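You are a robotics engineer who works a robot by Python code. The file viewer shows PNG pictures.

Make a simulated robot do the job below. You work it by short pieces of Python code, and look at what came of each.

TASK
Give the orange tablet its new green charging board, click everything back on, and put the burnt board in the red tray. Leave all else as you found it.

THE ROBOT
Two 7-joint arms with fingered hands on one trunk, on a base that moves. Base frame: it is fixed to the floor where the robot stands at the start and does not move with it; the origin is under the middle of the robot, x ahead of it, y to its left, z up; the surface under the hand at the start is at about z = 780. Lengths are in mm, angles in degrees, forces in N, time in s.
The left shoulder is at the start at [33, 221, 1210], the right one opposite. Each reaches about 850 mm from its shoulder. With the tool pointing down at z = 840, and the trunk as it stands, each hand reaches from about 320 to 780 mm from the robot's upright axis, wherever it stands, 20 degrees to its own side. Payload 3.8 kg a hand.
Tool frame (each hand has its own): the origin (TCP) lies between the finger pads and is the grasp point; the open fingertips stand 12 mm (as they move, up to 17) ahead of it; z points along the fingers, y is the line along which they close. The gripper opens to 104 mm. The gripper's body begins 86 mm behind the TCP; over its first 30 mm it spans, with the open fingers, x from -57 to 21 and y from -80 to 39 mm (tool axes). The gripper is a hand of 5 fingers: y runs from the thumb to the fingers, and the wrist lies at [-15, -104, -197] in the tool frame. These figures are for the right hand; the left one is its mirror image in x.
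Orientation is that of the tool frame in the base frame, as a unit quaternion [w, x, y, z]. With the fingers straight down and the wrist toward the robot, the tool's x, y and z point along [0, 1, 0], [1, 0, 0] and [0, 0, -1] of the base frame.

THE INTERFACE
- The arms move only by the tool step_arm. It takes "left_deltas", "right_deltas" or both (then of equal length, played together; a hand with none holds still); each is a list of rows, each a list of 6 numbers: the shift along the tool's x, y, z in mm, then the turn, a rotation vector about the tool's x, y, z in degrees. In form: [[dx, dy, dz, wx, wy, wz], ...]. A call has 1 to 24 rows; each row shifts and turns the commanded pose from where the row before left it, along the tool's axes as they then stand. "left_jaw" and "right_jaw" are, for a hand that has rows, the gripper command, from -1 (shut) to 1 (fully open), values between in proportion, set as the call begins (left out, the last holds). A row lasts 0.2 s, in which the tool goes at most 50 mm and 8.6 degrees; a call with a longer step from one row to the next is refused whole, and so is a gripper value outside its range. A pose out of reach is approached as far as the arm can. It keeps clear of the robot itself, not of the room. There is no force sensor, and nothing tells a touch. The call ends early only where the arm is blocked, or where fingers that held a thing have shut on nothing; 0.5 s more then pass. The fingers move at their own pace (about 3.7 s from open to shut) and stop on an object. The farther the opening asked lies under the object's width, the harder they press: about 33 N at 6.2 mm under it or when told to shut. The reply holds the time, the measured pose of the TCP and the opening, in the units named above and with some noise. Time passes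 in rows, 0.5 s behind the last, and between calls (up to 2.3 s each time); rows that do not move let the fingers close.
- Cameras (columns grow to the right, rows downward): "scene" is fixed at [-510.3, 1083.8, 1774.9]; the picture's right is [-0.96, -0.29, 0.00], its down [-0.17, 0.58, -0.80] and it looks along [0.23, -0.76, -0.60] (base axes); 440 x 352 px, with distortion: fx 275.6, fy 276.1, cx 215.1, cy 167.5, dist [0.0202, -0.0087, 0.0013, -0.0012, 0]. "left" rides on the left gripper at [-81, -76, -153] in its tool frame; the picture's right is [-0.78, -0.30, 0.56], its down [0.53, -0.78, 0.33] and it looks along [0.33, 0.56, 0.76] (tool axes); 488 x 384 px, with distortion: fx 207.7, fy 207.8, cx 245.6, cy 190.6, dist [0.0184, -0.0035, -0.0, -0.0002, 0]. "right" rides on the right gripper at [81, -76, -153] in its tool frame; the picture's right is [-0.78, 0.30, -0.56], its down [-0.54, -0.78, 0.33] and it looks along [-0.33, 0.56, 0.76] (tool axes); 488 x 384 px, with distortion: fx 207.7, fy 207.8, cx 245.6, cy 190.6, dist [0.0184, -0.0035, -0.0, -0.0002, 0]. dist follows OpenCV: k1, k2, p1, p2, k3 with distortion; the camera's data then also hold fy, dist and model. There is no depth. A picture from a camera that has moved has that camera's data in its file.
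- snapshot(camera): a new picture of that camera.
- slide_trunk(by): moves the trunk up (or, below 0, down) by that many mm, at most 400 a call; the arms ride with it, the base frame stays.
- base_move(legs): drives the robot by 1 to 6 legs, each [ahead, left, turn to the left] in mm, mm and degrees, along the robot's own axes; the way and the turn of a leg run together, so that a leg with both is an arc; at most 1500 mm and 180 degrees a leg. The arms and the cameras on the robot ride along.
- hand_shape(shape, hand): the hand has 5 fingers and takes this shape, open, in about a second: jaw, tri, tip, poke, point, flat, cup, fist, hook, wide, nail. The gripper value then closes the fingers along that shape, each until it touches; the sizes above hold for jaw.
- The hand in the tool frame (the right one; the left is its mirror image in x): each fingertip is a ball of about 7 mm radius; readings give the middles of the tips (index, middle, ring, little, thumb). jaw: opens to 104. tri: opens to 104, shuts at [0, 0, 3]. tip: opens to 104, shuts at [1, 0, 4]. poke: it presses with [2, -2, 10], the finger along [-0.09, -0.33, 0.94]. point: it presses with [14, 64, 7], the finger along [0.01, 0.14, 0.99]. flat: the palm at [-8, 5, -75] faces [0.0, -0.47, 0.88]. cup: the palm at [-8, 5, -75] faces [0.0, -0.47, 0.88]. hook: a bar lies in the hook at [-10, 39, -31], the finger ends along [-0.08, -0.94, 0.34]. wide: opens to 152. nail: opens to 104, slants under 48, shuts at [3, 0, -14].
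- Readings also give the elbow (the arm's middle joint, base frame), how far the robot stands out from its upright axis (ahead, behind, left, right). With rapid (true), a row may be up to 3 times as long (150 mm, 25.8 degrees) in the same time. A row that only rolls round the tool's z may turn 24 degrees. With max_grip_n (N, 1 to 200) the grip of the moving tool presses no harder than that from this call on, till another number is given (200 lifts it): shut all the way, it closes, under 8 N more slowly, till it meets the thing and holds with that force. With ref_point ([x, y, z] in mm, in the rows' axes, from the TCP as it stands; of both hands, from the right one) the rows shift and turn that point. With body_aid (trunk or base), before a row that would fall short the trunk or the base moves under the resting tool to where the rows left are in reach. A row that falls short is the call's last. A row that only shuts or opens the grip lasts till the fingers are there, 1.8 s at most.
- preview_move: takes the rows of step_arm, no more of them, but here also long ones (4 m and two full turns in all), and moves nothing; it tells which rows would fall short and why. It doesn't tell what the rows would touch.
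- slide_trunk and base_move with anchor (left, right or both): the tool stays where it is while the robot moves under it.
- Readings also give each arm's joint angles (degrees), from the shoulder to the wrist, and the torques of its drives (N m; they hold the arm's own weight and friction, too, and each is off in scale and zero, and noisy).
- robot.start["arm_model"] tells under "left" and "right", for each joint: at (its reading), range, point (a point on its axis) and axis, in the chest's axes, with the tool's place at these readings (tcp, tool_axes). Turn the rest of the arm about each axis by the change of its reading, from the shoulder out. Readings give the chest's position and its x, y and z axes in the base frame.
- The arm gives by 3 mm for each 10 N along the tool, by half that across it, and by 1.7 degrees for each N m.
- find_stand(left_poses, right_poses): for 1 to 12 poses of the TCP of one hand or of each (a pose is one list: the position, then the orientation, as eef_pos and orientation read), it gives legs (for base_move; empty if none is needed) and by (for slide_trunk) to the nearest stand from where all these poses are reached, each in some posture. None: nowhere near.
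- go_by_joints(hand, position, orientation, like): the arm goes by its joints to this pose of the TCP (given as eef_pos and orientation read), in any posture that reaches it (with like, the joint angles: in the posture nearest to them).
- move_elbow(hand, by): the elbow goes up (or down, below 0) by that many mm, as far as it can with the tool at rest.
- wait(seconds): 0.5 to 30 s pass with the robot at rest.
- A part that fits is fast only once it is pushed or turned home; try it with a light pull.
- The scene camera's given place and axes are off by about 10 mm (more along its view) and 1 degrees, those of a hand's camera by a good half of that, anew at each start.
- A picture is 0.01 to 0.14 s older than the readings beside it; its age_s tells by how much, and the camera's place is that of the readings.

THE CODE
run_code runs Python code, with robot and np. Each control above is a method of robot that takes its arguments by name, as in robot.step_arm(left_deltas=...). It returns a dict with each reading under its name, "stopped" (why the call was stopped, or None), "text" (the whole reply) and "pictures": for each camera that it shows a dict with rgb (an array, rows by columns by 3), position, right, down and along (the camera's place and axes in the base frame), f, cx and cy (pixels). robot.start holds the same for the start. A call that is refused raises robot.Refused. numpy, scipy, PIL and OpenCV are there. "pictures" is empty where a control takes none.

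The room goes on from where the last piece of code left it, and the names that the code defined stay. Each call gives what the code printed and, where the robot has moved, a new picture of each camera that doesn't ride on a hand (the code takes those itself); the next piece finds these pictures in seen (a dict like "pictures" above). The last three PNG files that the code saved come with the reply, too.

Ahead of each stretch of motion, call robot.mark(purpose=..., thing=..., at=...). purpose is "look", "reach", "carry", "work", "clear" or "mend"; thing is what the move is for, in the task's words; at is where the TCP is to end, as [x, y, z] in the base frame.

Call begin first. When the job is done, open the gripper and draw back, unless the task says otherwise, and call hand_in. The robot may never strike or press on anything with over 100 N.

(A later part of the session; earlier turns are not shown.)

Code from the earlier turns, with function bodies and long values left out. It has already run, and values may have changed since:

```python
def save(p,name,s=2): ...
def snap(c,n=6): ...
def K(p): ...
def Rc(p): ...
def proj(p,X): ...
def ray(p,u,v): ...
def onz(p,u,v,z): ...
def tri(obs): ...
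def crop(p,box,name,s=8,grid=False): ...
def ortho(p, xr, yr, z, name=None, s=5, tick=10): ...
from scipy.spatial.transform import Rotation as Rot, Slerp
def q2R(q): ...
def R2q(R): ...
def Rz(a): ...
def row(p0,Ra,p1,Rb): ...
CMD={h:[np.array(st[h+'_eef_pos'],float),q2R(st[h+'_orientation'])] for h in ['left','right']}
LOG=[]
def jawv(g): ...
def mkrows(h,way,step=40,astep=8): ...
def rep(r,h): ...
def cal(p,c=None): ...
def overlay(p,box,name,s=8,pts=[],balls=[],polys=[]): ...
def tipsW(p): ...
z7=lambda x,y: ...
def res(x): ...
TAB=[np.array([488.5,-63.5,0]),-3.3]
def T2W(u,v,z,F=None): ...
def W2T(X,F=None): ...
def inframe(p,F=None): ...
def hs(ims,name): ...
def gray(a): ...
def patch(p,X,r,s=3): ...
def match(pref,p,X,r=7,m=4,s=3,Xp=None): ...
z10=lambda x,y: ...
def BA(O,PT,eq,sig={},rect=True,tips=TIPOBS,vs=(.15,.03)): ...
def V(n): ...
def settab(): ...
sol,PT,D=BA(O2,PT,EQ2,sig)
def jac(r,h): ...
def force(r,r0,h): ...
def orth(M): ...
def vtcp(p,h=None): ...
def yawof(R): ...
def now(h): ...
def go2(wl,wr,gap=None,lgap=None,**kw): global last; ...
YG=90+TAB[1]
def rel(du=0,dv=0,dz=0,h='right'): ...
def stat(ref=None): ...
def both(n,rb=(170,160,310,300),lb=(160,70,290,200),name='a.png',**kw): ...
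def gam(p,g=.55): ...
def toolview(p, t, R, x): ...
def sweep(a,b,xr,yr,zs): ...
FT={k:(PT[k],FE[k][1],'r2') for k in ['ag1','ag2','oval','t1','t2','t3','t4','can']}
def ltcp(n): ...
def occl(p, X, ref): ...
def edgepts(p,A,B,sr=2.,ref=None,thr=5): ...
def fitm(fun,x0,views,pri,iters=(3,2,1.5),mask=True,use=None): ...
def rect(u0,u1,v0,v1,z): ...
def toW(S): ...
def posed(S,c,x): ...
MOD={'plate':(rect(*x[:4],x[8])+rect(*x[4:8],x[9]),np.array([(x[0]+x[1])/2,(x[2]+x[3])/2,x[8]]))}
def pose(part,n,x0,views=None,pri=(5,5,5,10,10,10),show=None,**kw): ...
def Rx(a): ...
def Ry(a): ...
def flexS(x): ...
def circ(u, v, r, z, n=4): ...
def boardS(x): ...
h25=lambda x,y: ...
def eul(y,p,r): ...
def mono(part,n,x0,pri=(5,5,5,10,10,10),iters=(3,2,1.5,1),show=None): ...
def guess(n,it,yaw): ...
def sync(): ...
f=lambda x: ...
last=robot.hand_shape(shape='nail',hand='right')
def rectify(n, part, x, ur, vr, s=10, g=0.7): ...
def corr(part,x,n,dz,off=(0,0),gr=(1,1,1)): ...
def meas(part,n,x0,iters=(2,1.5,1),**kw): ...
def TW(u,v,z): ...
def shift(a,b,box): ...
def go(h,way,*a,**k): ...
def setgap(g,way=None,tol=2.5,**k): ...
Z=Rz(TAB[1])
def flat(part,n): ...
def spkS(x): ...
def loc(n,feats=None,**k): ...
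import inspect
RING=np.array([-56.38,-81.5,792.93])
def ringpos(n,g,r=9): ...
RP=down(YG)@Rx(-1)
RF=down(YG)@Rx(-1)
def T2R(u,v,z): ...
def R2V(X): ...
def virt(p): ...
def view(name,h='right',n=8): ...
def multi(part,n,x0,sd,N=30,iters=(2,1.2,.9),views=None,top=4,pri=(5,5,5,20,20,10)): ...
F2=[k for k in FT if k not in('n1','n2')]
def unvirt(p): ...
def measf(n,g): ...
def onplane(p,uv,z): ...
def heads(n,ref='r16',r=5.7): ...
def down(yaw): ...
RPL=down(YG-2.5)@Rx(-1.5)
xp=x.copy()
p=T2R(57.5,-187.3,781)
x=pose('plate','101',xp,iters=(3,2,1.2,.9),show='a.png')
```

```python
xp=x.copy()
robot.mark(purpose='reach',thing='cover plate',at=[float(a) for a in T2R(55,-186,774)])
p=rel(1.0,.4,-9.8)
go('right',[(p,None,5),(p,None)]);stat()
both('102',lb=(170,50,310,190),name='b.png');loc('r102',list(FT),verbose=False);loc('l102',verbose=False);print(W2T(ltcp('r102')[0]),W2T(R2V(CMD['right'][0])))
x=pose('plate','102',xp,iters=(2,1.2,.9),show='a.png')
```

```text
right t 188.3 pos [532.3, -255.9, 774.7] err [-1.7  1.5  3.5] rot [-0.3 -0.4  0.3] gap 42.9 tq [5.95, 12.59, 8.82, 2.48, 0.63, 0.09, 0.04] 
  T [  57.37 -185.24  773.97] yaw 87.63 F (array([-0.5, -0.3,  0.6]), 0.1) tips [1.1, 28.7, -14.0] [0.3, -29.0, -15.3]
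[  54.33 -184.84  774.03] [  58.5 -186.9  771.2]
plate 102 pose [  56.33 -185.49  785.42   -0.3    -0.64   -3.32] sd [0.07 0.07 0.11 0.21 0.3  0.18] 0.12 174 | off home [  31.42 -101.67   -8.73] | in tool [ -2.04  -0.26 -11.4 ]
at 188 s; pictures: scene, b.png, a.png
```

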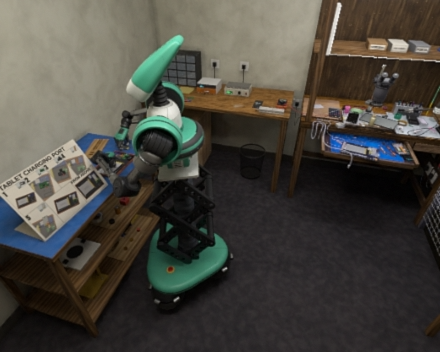

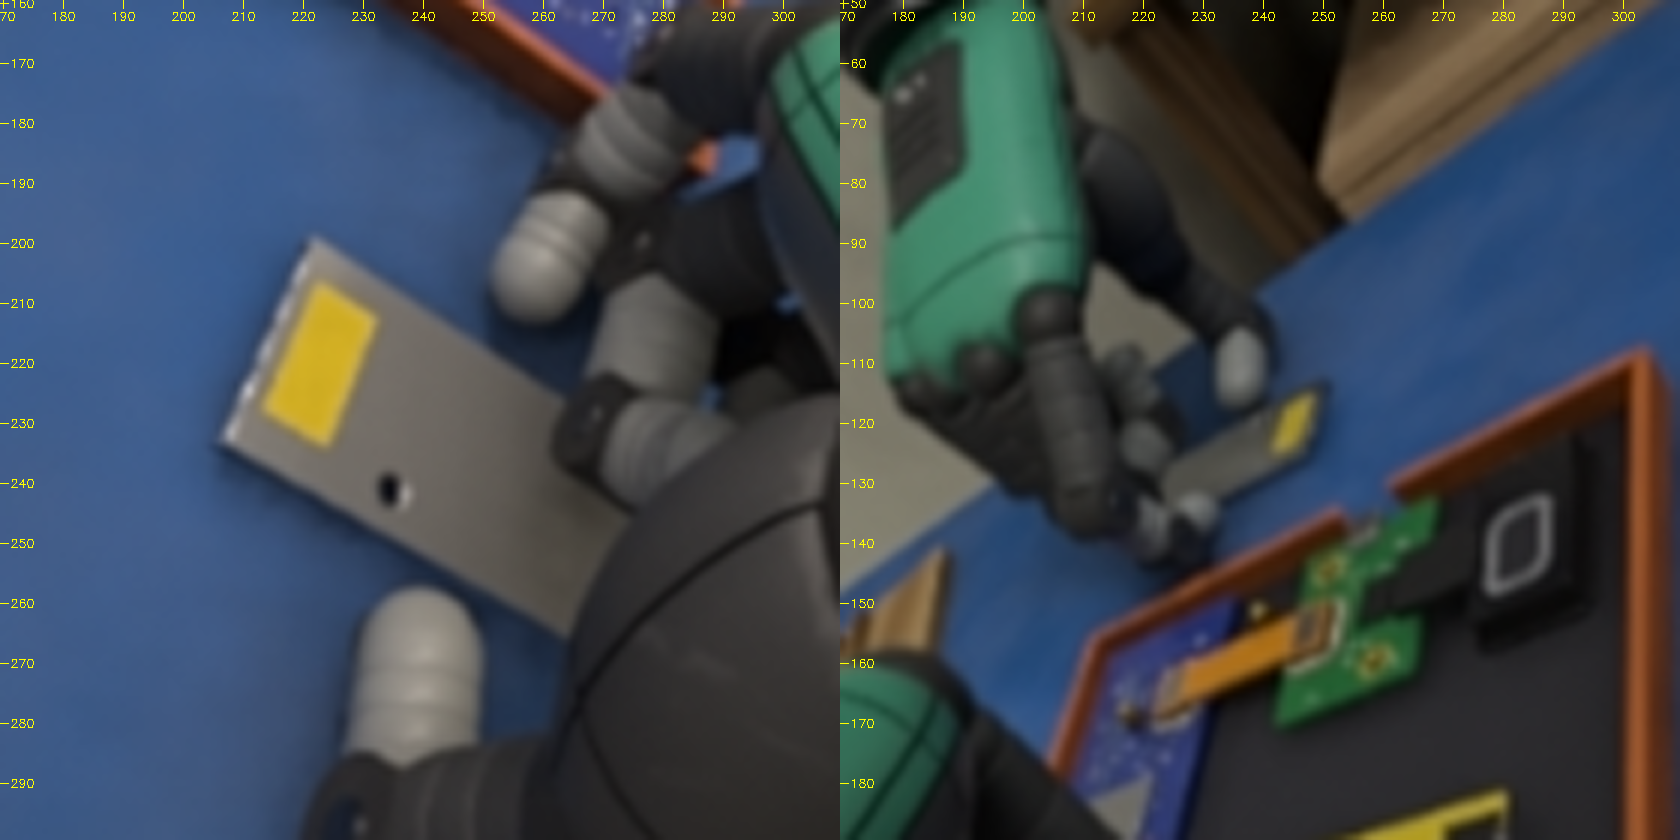

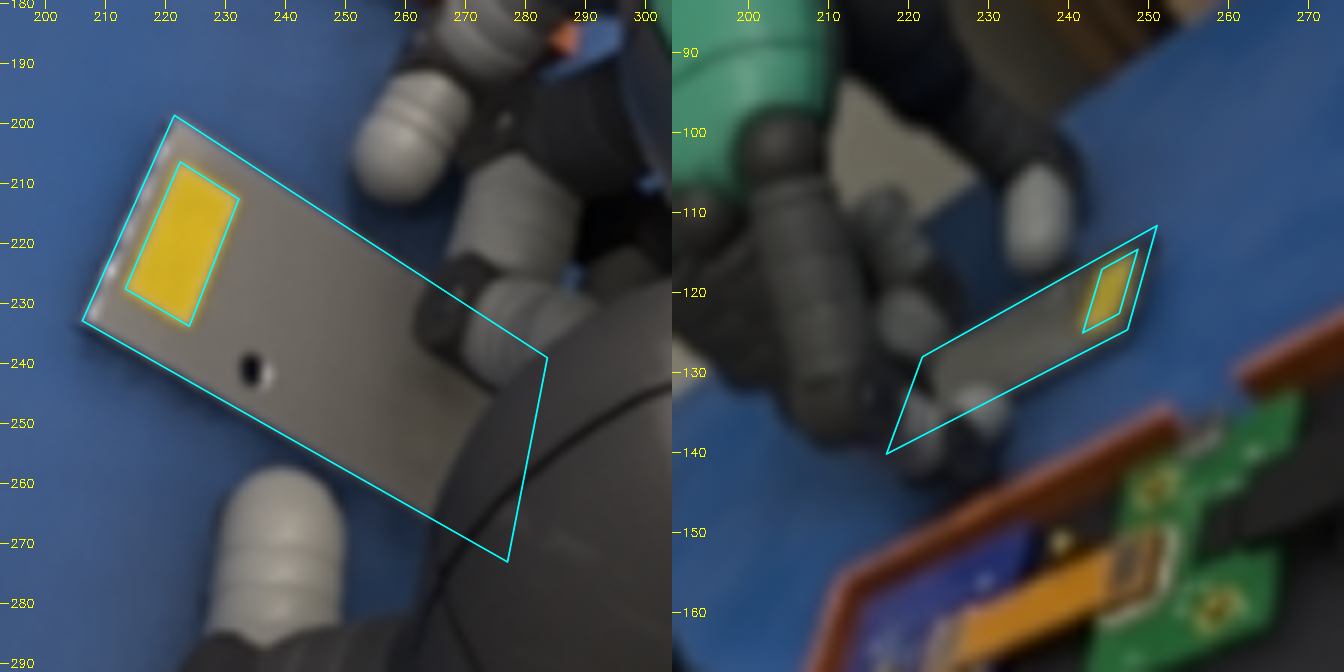

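```python
p=rel(0,0,-.5)
go('right',[(p,None)],gap=15,max_grip_n=6);stat()
for i in range(2):
    if last['right_finger_gap']>30.5: go('right',[(p,None)],gap=15);stat()
both('103',lb=(170,50,310,190),name='b.png');loc('r103',list(FT),verbose=False);loc('l103',verbose=False);print(W2T(ltcp('r103')[0]))
x=pose('plate','103',xp,iters=(3,2,1.2,.9),show='a.png')
if 22<last['right_finger_gap']<31:
    robot.mark(purpose='carry',thing='cover plate',at=[float(a) for a in T2R(23,-83.5,784)])
    go('right',[(rel(0,0,14),None,7)]);Rfree=last;stat()
    view('r104');view('l104','left');loc('r104',list(FT),verbose=False);loc('l104',verbose=False);print(W2T(ltcp('r104')[0]),W2T(R2V(CMD['right'][0])))
    x=pose('plate','104',guess('r104',(-2,-.5,-10),-3),iters=(3,2,1.2,.9),show='c.png')
```

```text
right t 189.6 pos [533.4, -256.6, 773.7] err [-0.6  0.8  3. ] rot [-0.1 -0.4  0.1] gap 27.0 tq [5.49, 11.78, 7.61, 1.45, 0.58, -0.14, 0.0] 
  T [  55.33 -188.44  775.05] yaw 87.59 F (array([ 0.4, -0.7,  2.4]), 1.8) tips [1.7, 20.4, -13.8] [1.2, -23.2, -15.1]
[  54.29 -185.34  773.81]
plate 103 pose [  55.96 -187.45  785.22   -0.12   -0.68   -1.86] sd [0.08 0.08 0.11 0.25 0.3  0.18] 0.1 158 | off home [  31.05 -103.63   -8.94] | in tool [ -1.8   -1.72 -11.45]
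right t 190.4 pos [532.8, -255.8, 785.2] err [-1.2  1.6  0.5] rot [-0.  -0.3  0.1] gap 25.9 tq [6.94, 12.43, 9.06, 1.75, 0.79, -0.08, 0.0] 
  T [  55.08 -186.26  785.7 ] yaw 87.68 F (array([-0., -0., -0.]), 0.0) tips [1.1, 20.1, -12.6] [3.5, -22.5, -15.0]
[  54.65 -185.    784.91] [  58.5 -186.9  784.7]
plate 104 pose [  55.51 -186.45  795.14   -0.24   -8.92   -4.71] sd [0.06 0.07 0.1  0.27 0.27 0.17] 0.11 168 | off home [  30.6  -102.64    0.98] | in tool [ -0.94  -1.14 -10.26]
at 190 s; pictures: scene, b.png, a.png, c.png
```

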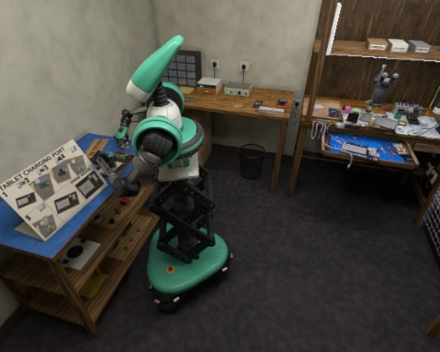

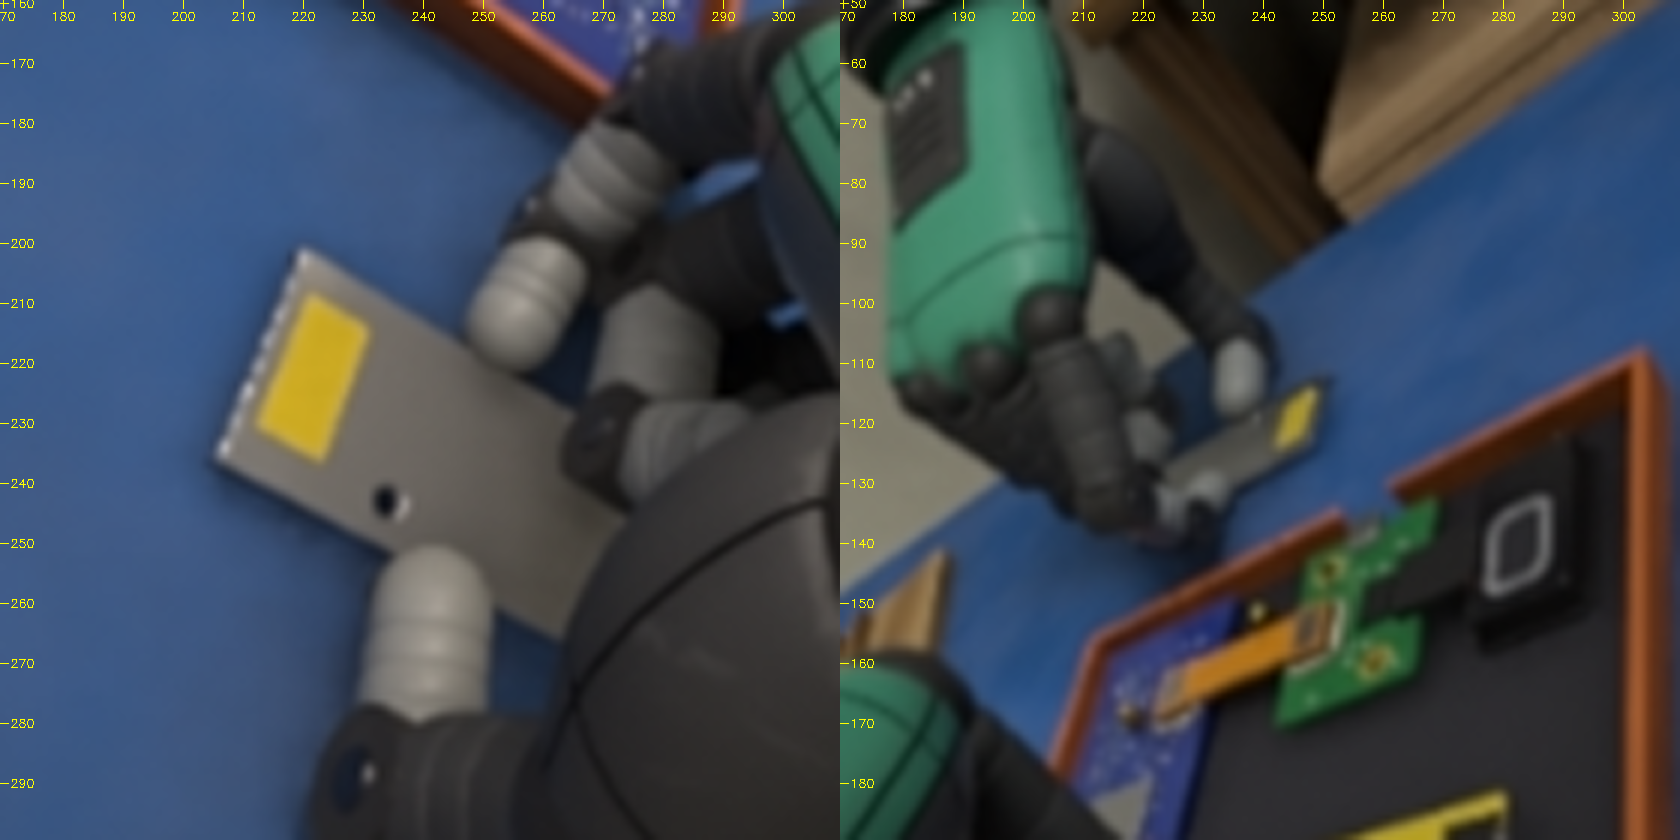

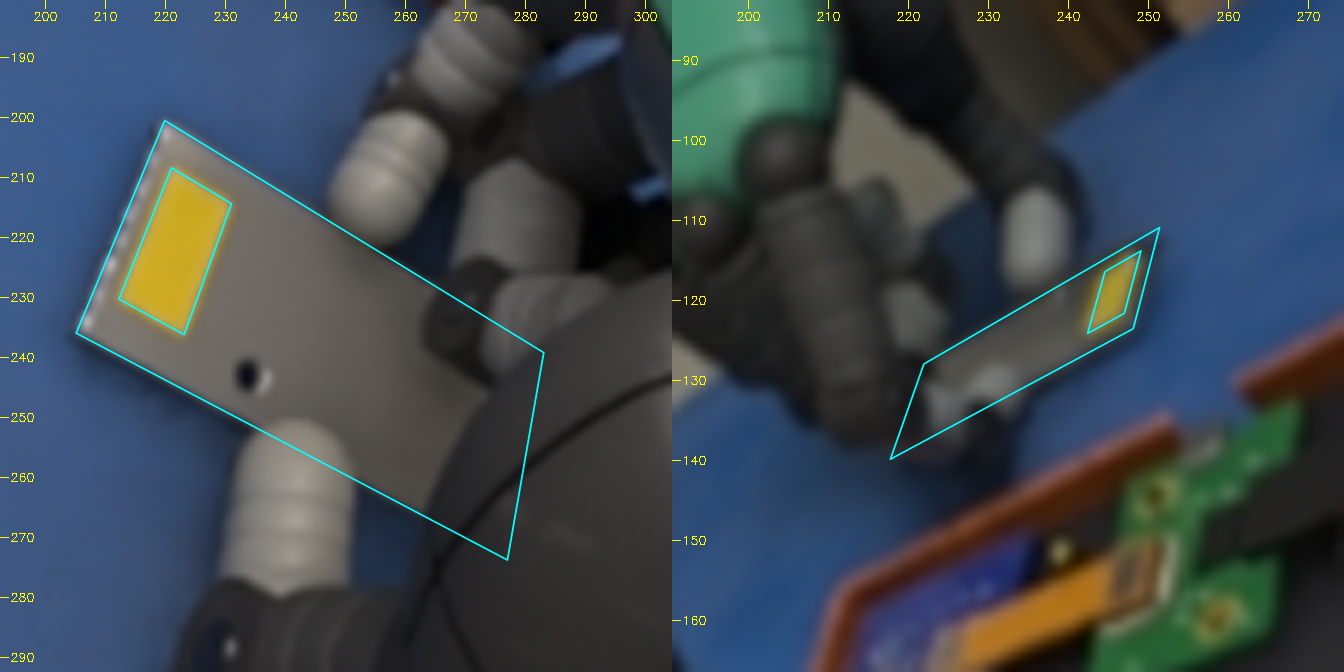

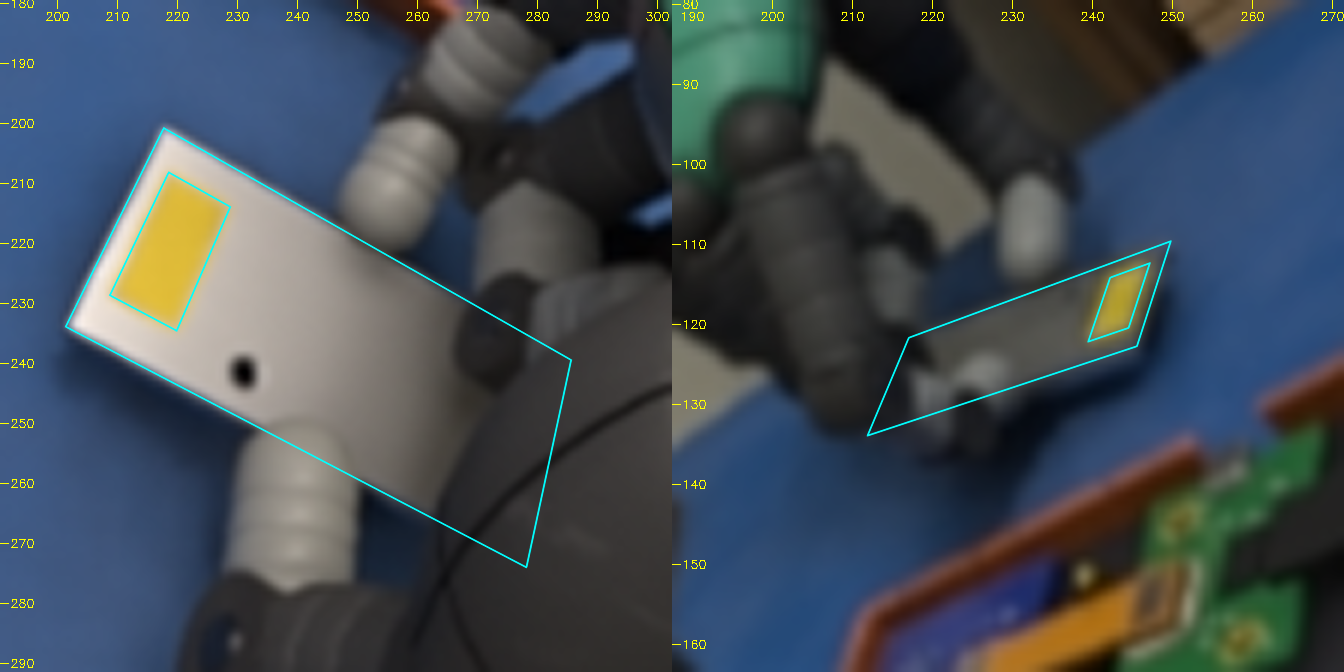

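```python
for n in range(1,10):
    if 'r%d'%n in D and 'l%d'%n in D:
        try: pose('plate',str(n),np.r_[MOD['plate'][1],0,0,0],iters=(1.2,.9))
        except Exception as e: print(n,e)
pp,R_=corr('plate',x,'104',9,off=(-1.5,0),gr=(0,.95,1));print(W2T(R2V(pp)))
Rm=Slerp([0,1],Rot.from_matrix([CMD['right'][1],R_]))(.5).as_matrix()
go('right',[(rel(-4,14,13),Rm,10),(pp+Z@np.array([1.5,-5,3.5]),R_,15),(pp,None,6),(pp,None)]);Rfree=last;stat()
def measp(n,g,iters=(2,1.5,1,.9)):
    both(n,lb=(190,70,330,210),name='b.png');loc('r'+n,F2);loc('l'+n);print(W2T(ltcp('r'+n)[0]),W2T(R2V(CMD['right'][0])))
    return pose('plate',n,g() if callable(g) else g,iters=iters,show='a.png')
x=measp('105',lambda:guess('r105',(-.9,-1.1,-10),0),iters=(3,2,1.2,.9))
```

```text
plate 2 pose [ 24.89 -83.84 794.14  -0.48  -0.2   -0.04] sd [0.09 0.05 0.13 0.45 0.19 0.12] 0.1 226 | off home [-0.02 -0.03 -0.01] | in tool [ -8.34  31.21 109.99]
plate 3 pose [ 24.9  -83.82 793.96  -0.69  -0.1   -0.14] sd [0.06 0.04 0.07 0.26 0.15 0.1 ] 0.11 244 | off home [-0.01 -0.   -0.19] | in tool [-4.81 -2.74 71.5 ]
plate 4 pose [ 24.9  -83.77 794.09  -0.96  -0.09  -0.05] sd [0.06 0.04 0.06 0.23 0.13 0.09] 0.09 248 | off home [-0.01  0.05 -0.07] | in tool [-4.67 -2.17 71.51]
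plate 6 pose [ 24.97 -83.75 794.3   -0.59  -0.36  -0.12] sd [0.05 0.04 0.07 0.21 0.17 0.11] 0.09 231 | off home [0.06 0.07 0.14] | in tool [ 4.56 -0.15  4.43]
plate 9 pose [ 25.   -83.85 794.57  -0.57  -0.63  -0.24] sd [0.05 0.05 0.08 0.21 0.19 0.12] 0.07 202 | off home [ 0.09 -0.03  0.42] | in tool [ 3.68 -0.19 -9.25]
[ 24.88 -84.37 792.97]
right t 192.7 pos [507.0, -152.5, 791.7] err [-0.2  0.4 -1.3] rot [-0.2 -0.1 -0.1] gap 26.3 tq [7.61, 10.3, 9.06, 3.04, 0.78, 0.15, -0.06] 
  T [ 23.01 -83.88 794.01] yaw 91.87 F (array([-0., -0., -0.]), 0.0) tips [1.1, 20.1, -12.6] [1.8, -23.4, -14.6]
r105 shift [-0.82  0.03 -0.57] rot [-0.01  0.09 -0.36] {'t2': 0.1, 't3': 0.2, 'yn': 0.2, 'yf': 0.5, 'ynt': 0.1, 'nlc': 0.2}
l105 shift [ 0.26  1.02 -1.85] rot [-0.1  -0.02 -0.03] {'t1': 0.1, 't2': 0.1, 't3': 0.2, 'yn': 0.2}
[ 22.7  -83.   793.22] [ 24.88 -84.37 792.97]
plate 105 pose [ 25.74 -84.34 803.53  -0.71  -0.99   1.98] sd [0.05 0.07 0.08 0.26 0.22 0.16] 0.11 181 | off home [ 0.83 -0.52  9.38] | in tool [ -1.41  -1.19 -10.68]
at 193 s; pictures: scene, b.png, a.png
```

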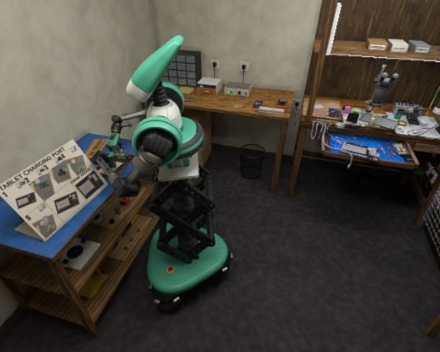

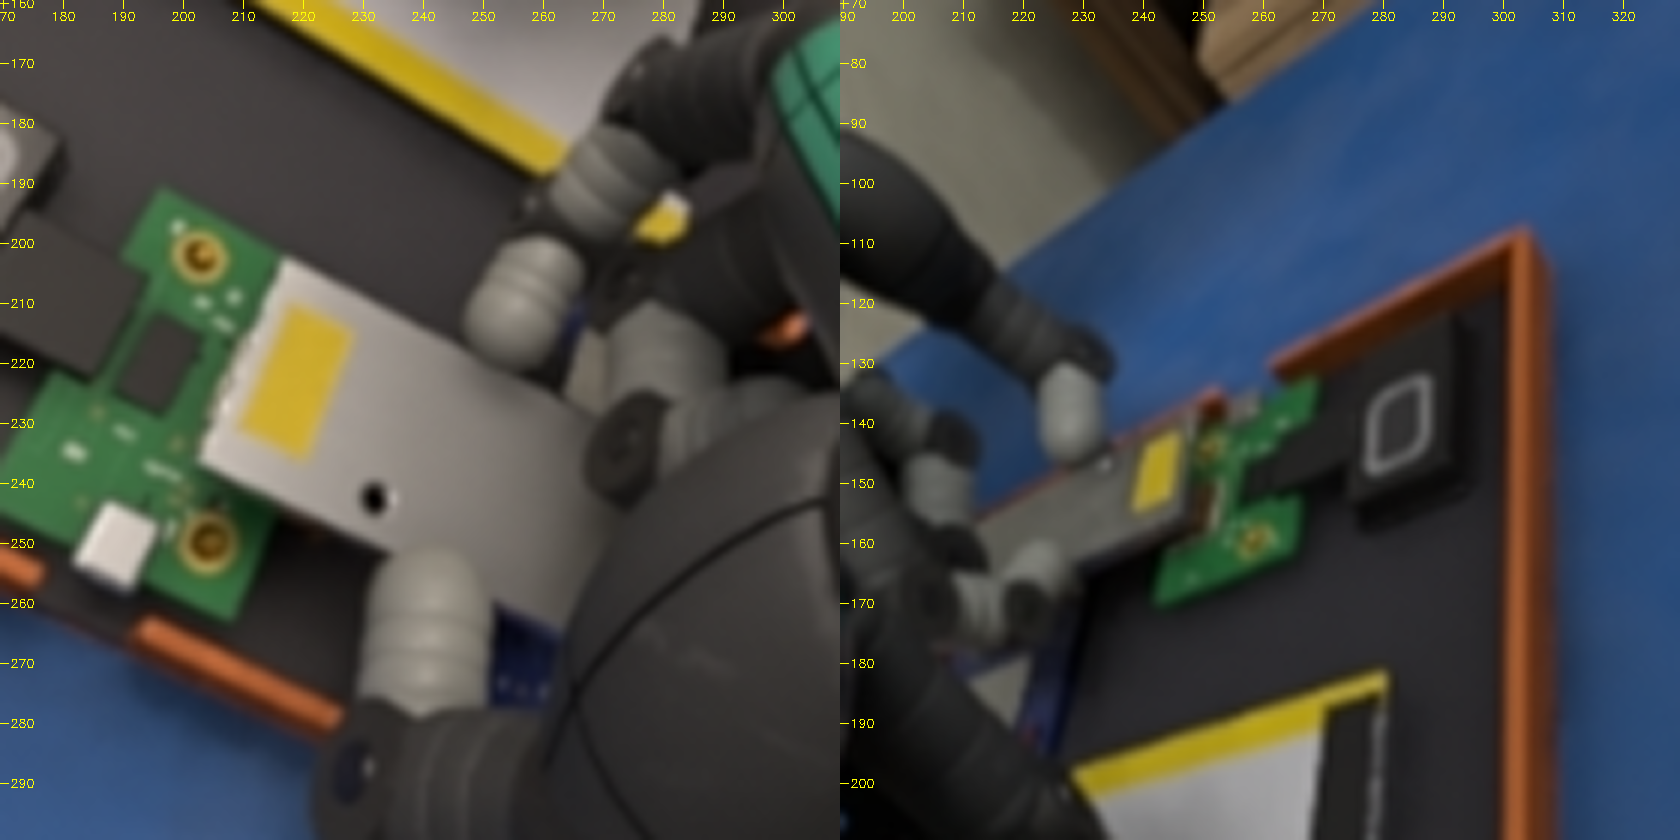

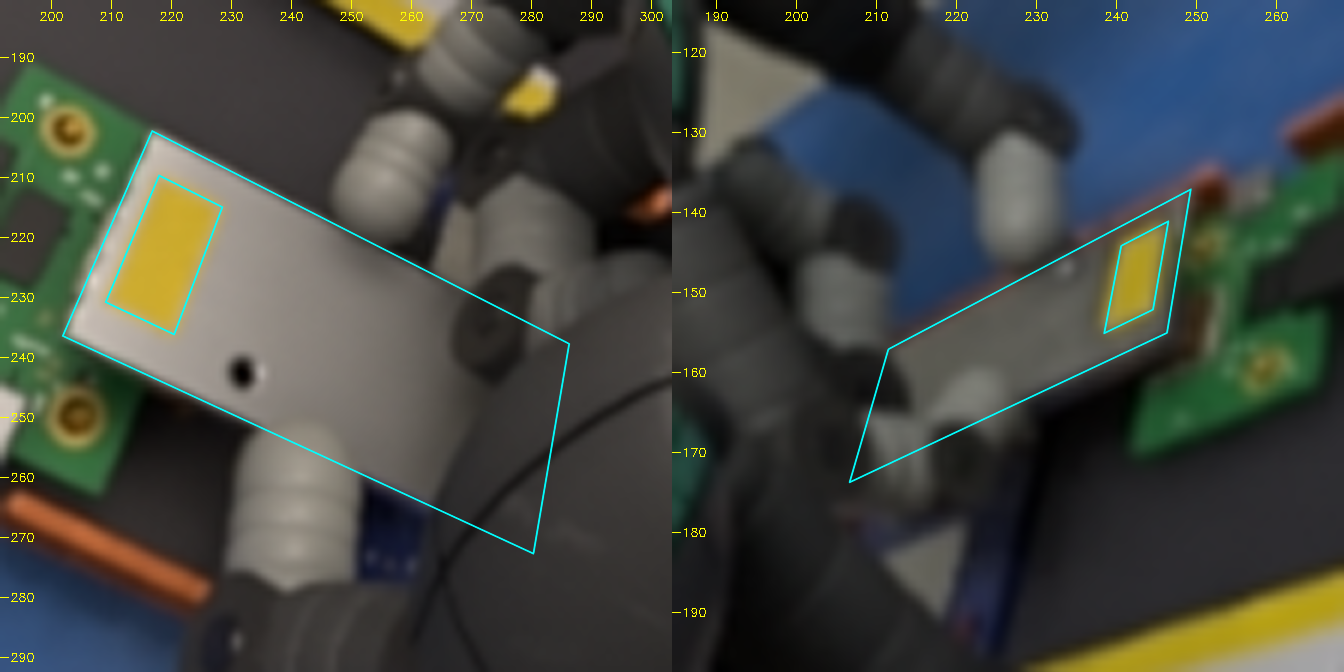

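```python
PB=np.array([.05,0,.15,-.6,-.35,-.12])
flat('board','r105')
pp,R_=corr('plate',x-PB,'105',4.3)
go('right',[(pp,R_,3),(pp,None)]);stat()
x=measp('106',lambda:guess('r106',(-1.4,-1.2,-10.6),0));flat('board','r106')
```

```text
flat r105 [-0.37 -0.13] 0.07 0.08
right t 193.5 pos [505.2, -153.0, 787.4] err [-1.2 -0.8 -0.7] rot [-0.4 -0.2  0.2] gap 26.3 tq [7.49, 10.21, 9.33, 2.62, 0.79, 0.13, -0.09] 
  T [ 22.4  -85.27 787.18] yaw 90.09 F (array([-0. ,  0.3, -0.2]), 0.0) tips [1.1, 20.1, -12.6] [1.8, -23.4, -14.6]
loc failed r106 ['yf']
l106 shift [ 0.23  1.06 -1.77] rot [-0.07 -0.03 -0.04] {'t1': 0.1, 't2': 0.1, 't3': 0.1, 'yn': 0.1}
[ 23.41 -84.29 787.18] [ 24.03 -83.72 788.08]
plate 106 pose [ 26.39 -85.91 797.85  -1.53  -0.77   0.31] sd [0.04 0.06 0.08 0.24 0.19 0.14] 0.12 192 | off home [ 1.48 -2.09  3.7 ] | in tool [ -1.29  -1.4  -11.03]
  flat r106 [-0.52 -0.61] 0.48 0.17
at 194 s; pictures: scene, b.png, a.png
```

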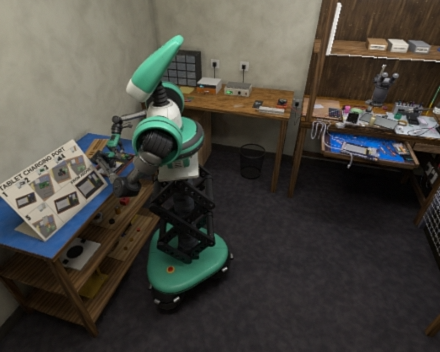

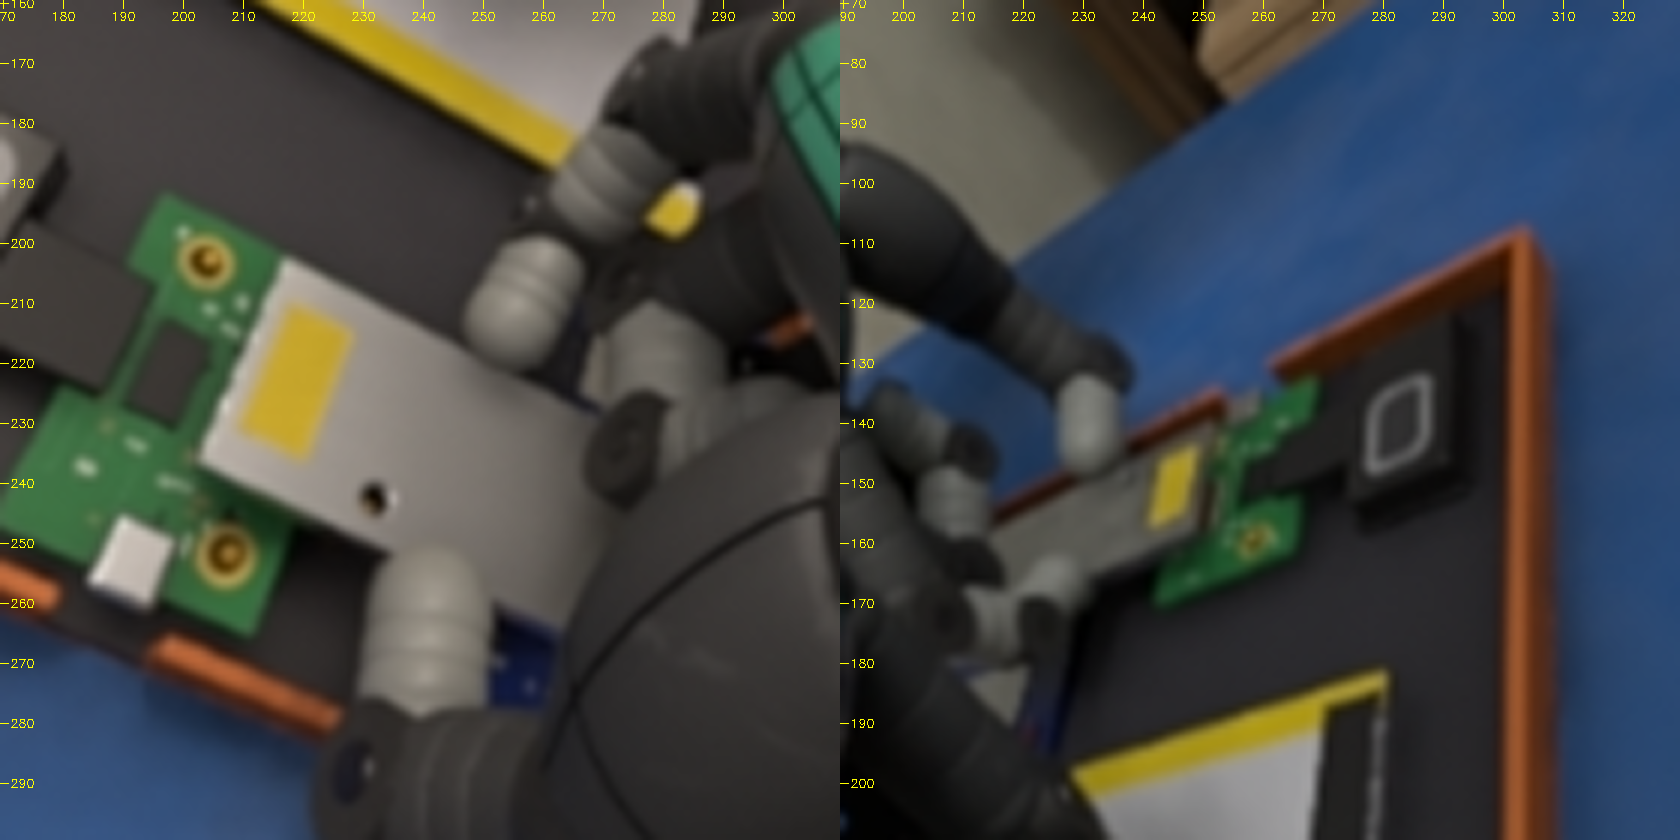

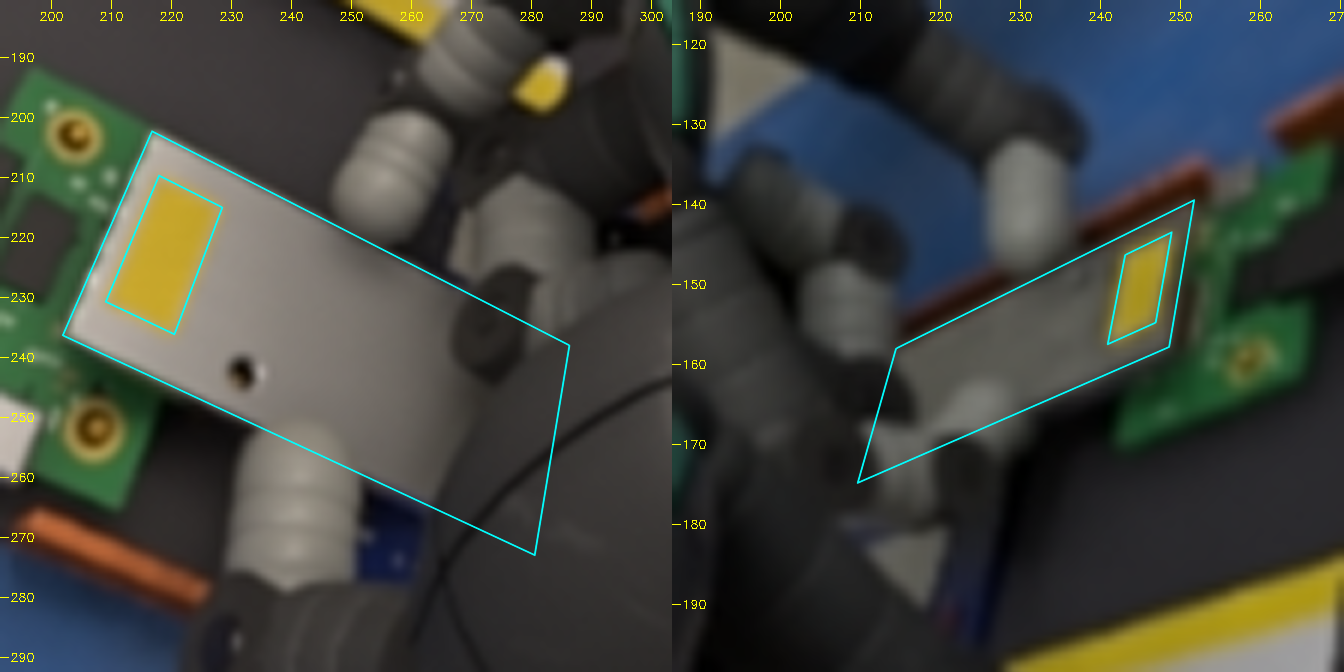

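```python
FT['ring']=(T2W(*RING),9,'r22');F2=[k for k in FT if k not in('n1','n2')]
for n in ['105','106']:
    loc('r'+n,F2,m=7);flat('board','r'+n);print(W2T(ltcp('r'+n)[0]))
    x=pose('plate',n,guess('r'+n,(-1.4,-1.2,-10.6),0),iters=(3,2,1.2,.9),show='a.png')
def measp(n,g,iters=(2,1.5,1,.9)):
    both(n,lb=(190,70,330,210),name='b.png');loc('r'+n,F2,m=7);loc('l'+n);print(W2T(ltcp('r'+n)[0]),W2T(R2V(CMD['right'][0])));flat('board','r'+n)
    return pose('plate',n,g() if callable(g) else g,iters=iters,show='a.png')
```

```text
r105 shift [-0.82  0.03 -0.57] rot [-0.01  0.09 -0.36] {'t2': 0.1, 't3': 0.2, 'yn': 0.2, 'yf': 0.5, 'ynt': 0.1, 'nlc': 0.2}
  flat r105 [-0.37 -0.13] 0.07 0.08
[ 22.7  -83.   793.22]
plate 105 pose [ 25.74 -84.34 803.53  -0.71  -0.99   1.98] sd [0.05 0.07 0.08 0.26 0.22 0.16] 0.11 181 | off home [ 0.83 -0.52  9.38] | in tool [ -1.41  -1.19 -10.68]
r106 shift [-2.16  2.8   1.57] rot [ 0.08 -0.1  -0.3 ] {'t2': 0.1, 't3': 0.1, 'yn': 0.1, 'yf': 0.0, 'ynt': 0.2, 'nlc': 0.1}
  flat r106 [-0.35  0.06] 0.09 0.09
[ 21.46 -81.68 788.74]
plate 106 pose [ 24.4  -83.39 799.56  -1.42  -0.51   0.06] sd [0.04 0.06 0.08 0.23 0.19 0.14] 0.11 191 | off home [-0.52  0.43  5.4 ] | in tool [ -1.21  -1.47 -11.17]
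at 194 s; pictures: a.png
```

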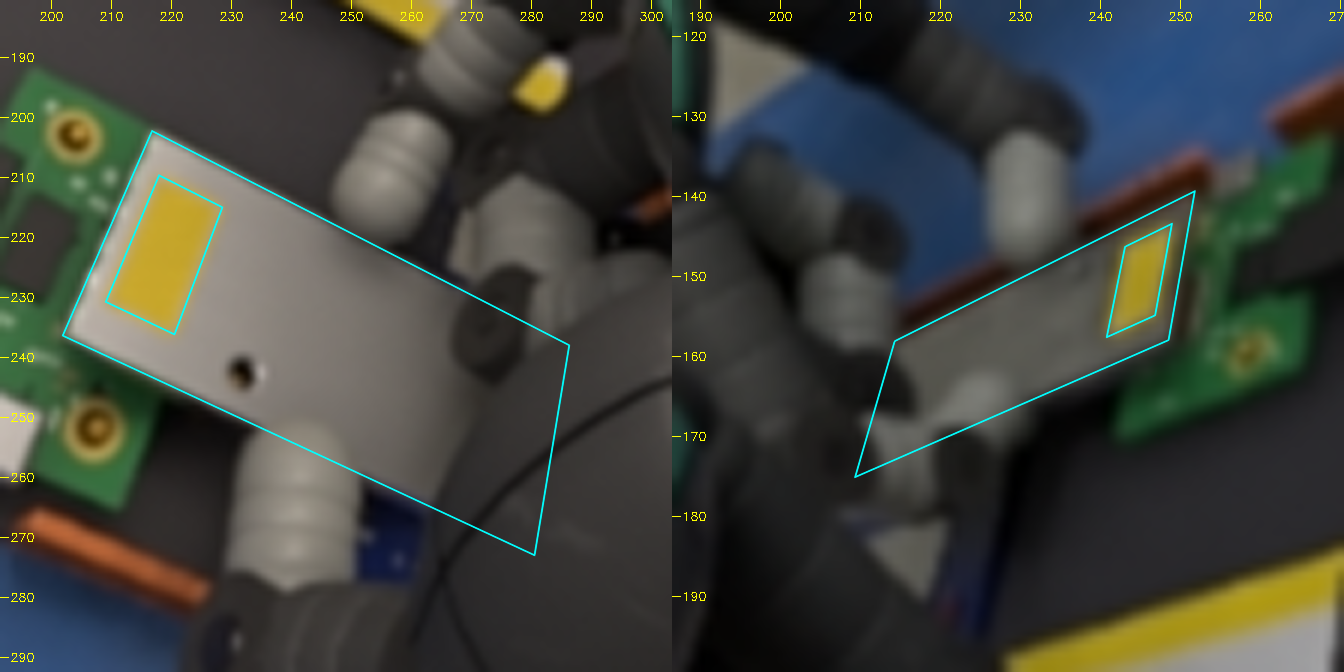

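```python
Rfree=last
pp,R_=corr('plate',x-PB,'106',2.6,off=(.1,-.1),gr=(.6,1,1))
go('right',[(pp+[0,0,1.8],R_,3),(pp,None),(pp,None)]);stat()
x=measp('107',lambda:guess('r107',(-1.3,-1.4,-11),0))
```

```text
right t 194.3 pos [507.2, -151.8, 784.0] err [ 0.2  0.8 -1.5] rot [-0.3 -0.1 -0. ] gap 26.3 tq [7.69, 10.84, 9.04, 3.03, 0.79, 0.2, 0.0] 
  T [ 21.53 -84.54 786.96] yaw 89.58 F (array([-0.1, -0.2, -0.1]), -0.3) tips [1.1, 20.1, -12.6] [1.8, -23.4, -14.6]
r107 shift [ 0.01  2.35 -2.07] rot [-0.1  -0.07 -0.03] {'t2': 0.1, 't3': 0.2, 'yn': 0.1, 'yf': 0.2, 'ynt': 0.1, 'nlc': 0.1}
l107 shift [ 0.29  0.96 -1.87] rot [-0.06 -0.03 -0.04] {'t1': 0.1, 't2': 0.1, 't3': 0.1, 'yn': 0.1}
[ 22.58 -80.85 785.06] [ 24.67 -84.15 785.45]
  flat r107 [-0.63  0.44] 0.06 0.11
plate 107 pose [ 25.38 -83.21 796.73  -1.15  -1.04  -0.46] sd [0.04 0.06 0.08 0.23 0.2  0.15] 0.11 188 | off home [0.47 0.6  2.57] | in tool [ -0.93  -1.97 -12.03]
at 194 s; pictures: scene, b.png, a.png
```

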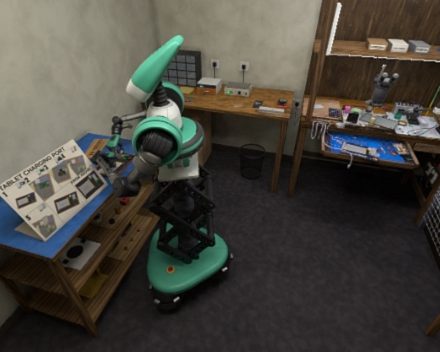

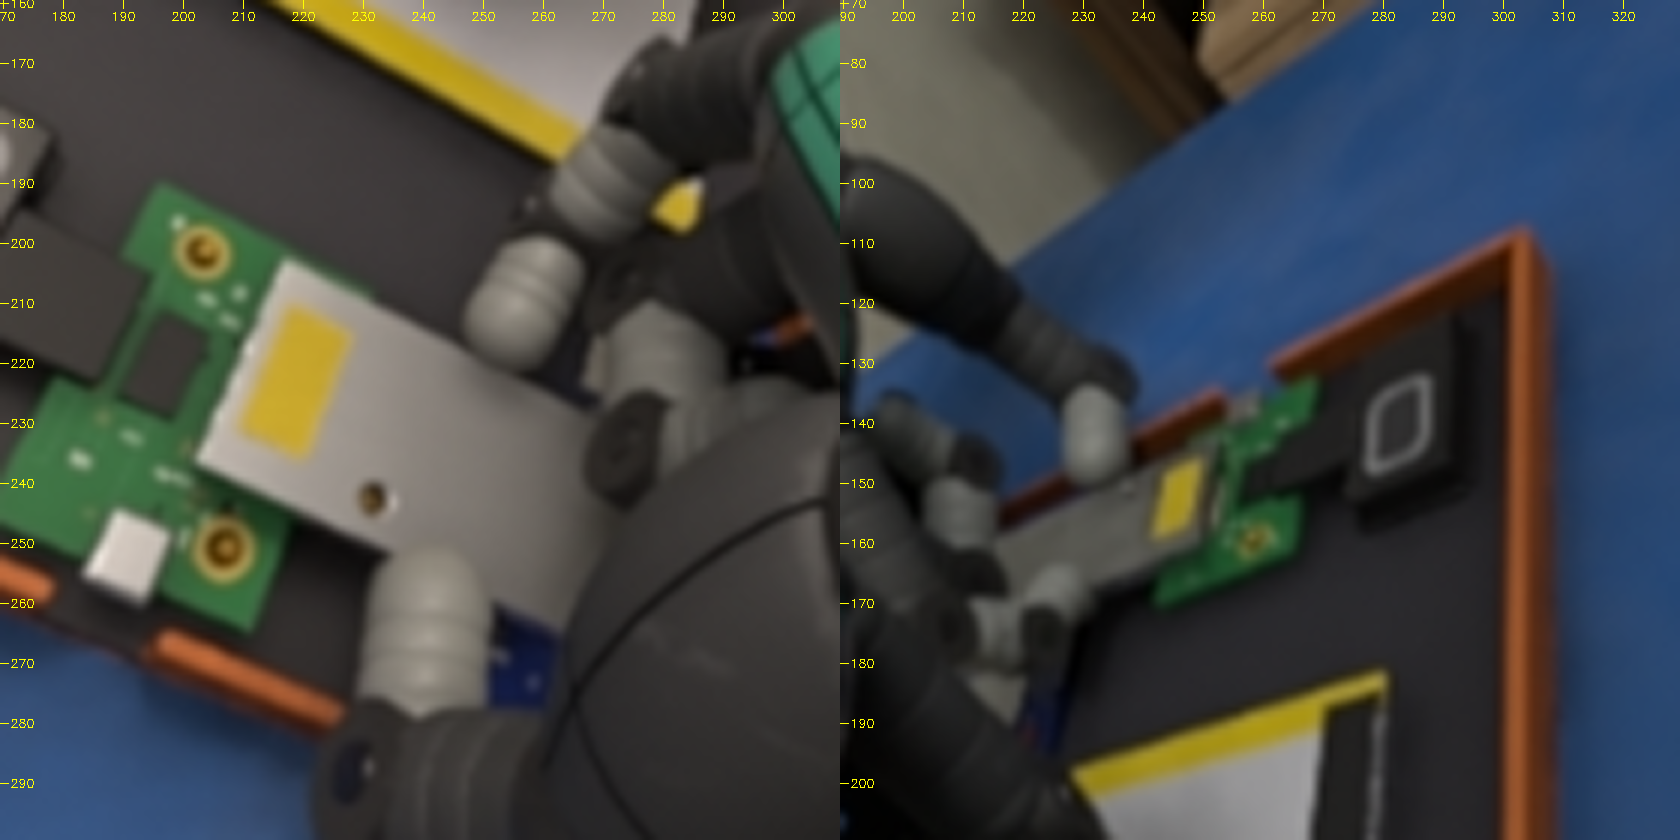

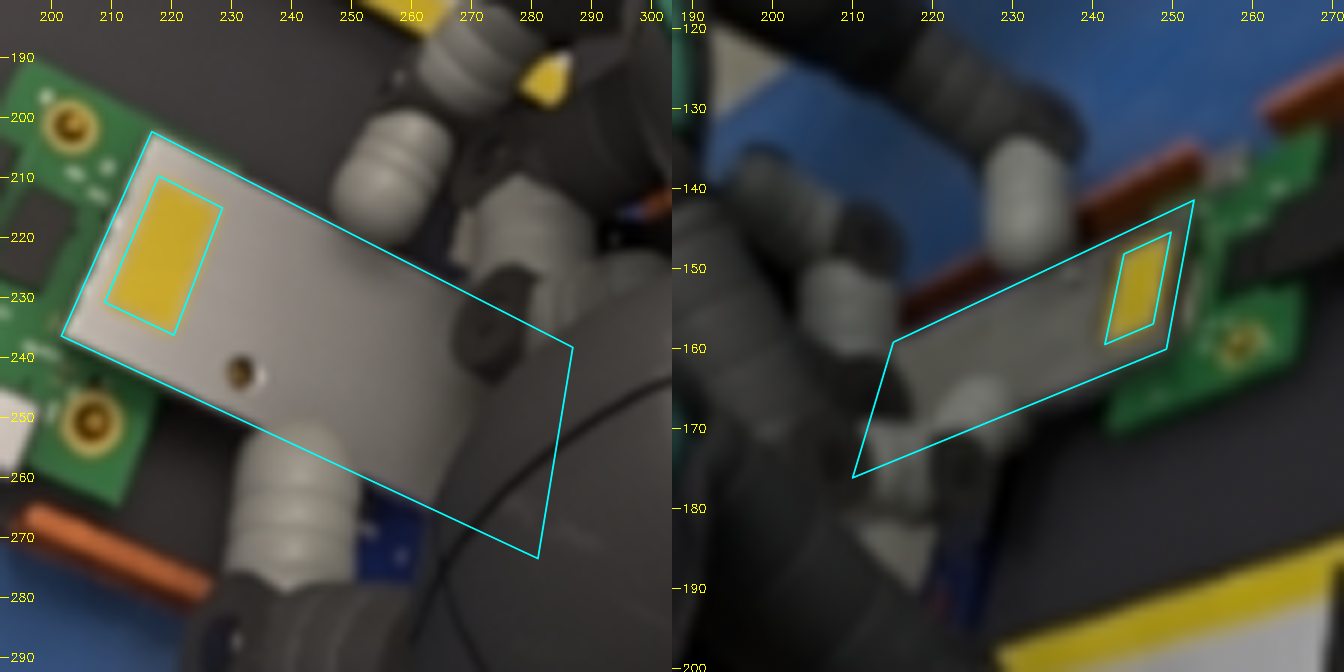

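```python
FT['p1']=(T2W(-21,-69,789.3),5,'r106');FT['p2']=(T2W(-2,-106.5,789.3),4.5,'r106');FT['n2b']=(T2W(-19,-119.7,793.1),5,'r106');FT['nrcb']=(T2W(-80,-119,793.1),6,'r106');FT['ring']=(T2W(*RING),9,'r106')
F2=[k for k in FT if k not in('n1','n2')]
for n in ['105','106','107']:
    loc('r'+n,F2,m=7,pri=(3,.3));flat('board','r'+n);print(W2T(ltcp('r'+n)[0]))
    x=pose('plate',n,guess('r'+n,(-1.3,-1.4,-11),0),iters=(3,2,1.2,.9))
def measp(n,g,iters=(2,1.5,1,.9)):
    both(n,lb=(190,70,330,210),name='b.png');loc('r'+n,F2,m=7,pri=(3,.3));loc('l'+n);print(W2T(ltcp('r'+n)[0]),W2T(R2V(CMD['right'][0])));flat('board','r'+n)
    return pose('plate',n,g() if callable(g) else g,iters=iters,show='a.png')
```

```text
r105 shift [-0.94  0.2  -1.05] rot [-0.05  0.03 -0.31] {'t2': 0.1, 't3': 0.2, 'yn': 0.1, 'yf': 0.6, 'ynt': 0.2, 'nlc': 0.1, 'ring': 0.2, 'p1': 0.0, 'p2': 0.2, 'n2b': 0.0, 'nrcb': 0.0}
  flat r105 [-0.37  0.07] 0.11 0.07
[ 22.73 -82.64 792.88]
plate 105 pose [ 25.67 -84.19 803.61  -0.88  -0.97   2.01] sd [0.05 0.07 0.08 0.26 0.22 0.16] 0.11 181 | off home [ 0.76 -0.37  9.46] | in tool [ -1.24  -1.38 -11.08]
r106 shift [-2.22  2.82  1.6 ] rot [ 0.1  -0.12 -0.29] {'t2': 0.1, 't3': 0.1, 'yn': 0.1, 'yf': 0.1, 'ynt': 0.2, 'nlc': 0.1, 'ring': 0.0, 'p1': 0.0, 'p2': 0.0, 'n2b': 0.0, 'nrcb': 0.0}
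  flat r106 [-0.35  0.07] 0.09 0.09
[ 21.45 -81.69 788.78]
plate 106 pose [ 24.39 -83.39 799.56  -1.41  -0.52   0.07] sd [0.04 0.06 0.08 0.23 0.19 0.14] 0.11 191 | off home [-0.52  0.43  5.41] | in tool [ -1.22  -1.46 -11.15]
r107 shift [ 0.36  1.94 -1.36] rot [-0.09  0.02  0.01] {'t2': 0.0, 't3': 0.2, 'yn': 0.2, 'yf': 0.6, 'ynt': 0.2, 'nlc': 0.1, 'ring': 0.2, 'p1': 0.0, 'p2': 0.0, 'n2b': 0.1, 'nrcb': 0.0}
  flat r107 [-0.41  0.09] 0.13 0.07
[ 22.73 -81.39 785.64]
plate 107 pose [ 25.68 -83.42 796.61  -0.82  -1.21  -0.46] sd [0.04 0.06 0.08 0.24 0.2  0.15] 0.11 188 | off home [0.77 0.39 2.45] | in tool [ -1.17  -1.68 -11.35]
at 194 s; pictures: none, as the robot has not moved
```

```python
pp,R_=corr('plate',x-PB,'107',-1.0,off=(.1,-.15),gr=(.5,.7,.8))
go('right',[(pp+[0,0,2.9],R_,3),(pp,None,1.5),(pp,None)]);stat()
x=measp('108',lambda:guess('r108',(-1.2,-1.5,-11.2),0))
```

```text
right t 195.4 pos [506.0, -152.3, 783.2] err [-0.3  0.8  1. ] rot [-0.3 -0.2  0.3] gap 26.6 tq [7.43, 9.94, 7.71, 1.73, 0.3, 0.02, -0.03] 
  T [ 22.06 -85.17 784.53] yaw 90.0 F (array([0.6, 0.7, 3. ]), 3.6) tips [1.1, 20.1, -12.6] [1.8, -23.4, -14.6]
r108 shift [-1.78  1.66 -0.4 ] rot [ 0.01 -0.11 -0.21] {'t2': 0.1, 't3': 0.1, 'yn': 0.2, 'yf': 0.3, 'ynt': 0.2, 'nlc': 0.1, 'ring': 0.2, 'p1': 0.1, 'p2': 0.0, 'n2b': 0.1, 'nrcb': 0.1}
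l108 shift [ 0.16  0.96 -1.73] rot [-0.06 -0.01 -0.05] {'t1': 0.1, 't2': 0.1, 't3': 0.1, 'yn': 0.1}
[ 21.47 -82.5  784.2 ] [ 23.94 -84.68 782.19]
  flat r108 [-0.45  0.13] 0.15 0.07
plate 108 pose [ 24.6  -84.2  795.27  -1.64  -0.14   0.14] sd [0.04 0.06 0.08 0.23 0.2  0.15] 0.11 187 | off home [-0.31 -0.39  1.11] | in tool [ -1.24  -1.3  -11.49]
at 195 s; pictures: scene, b.png, a.png
```

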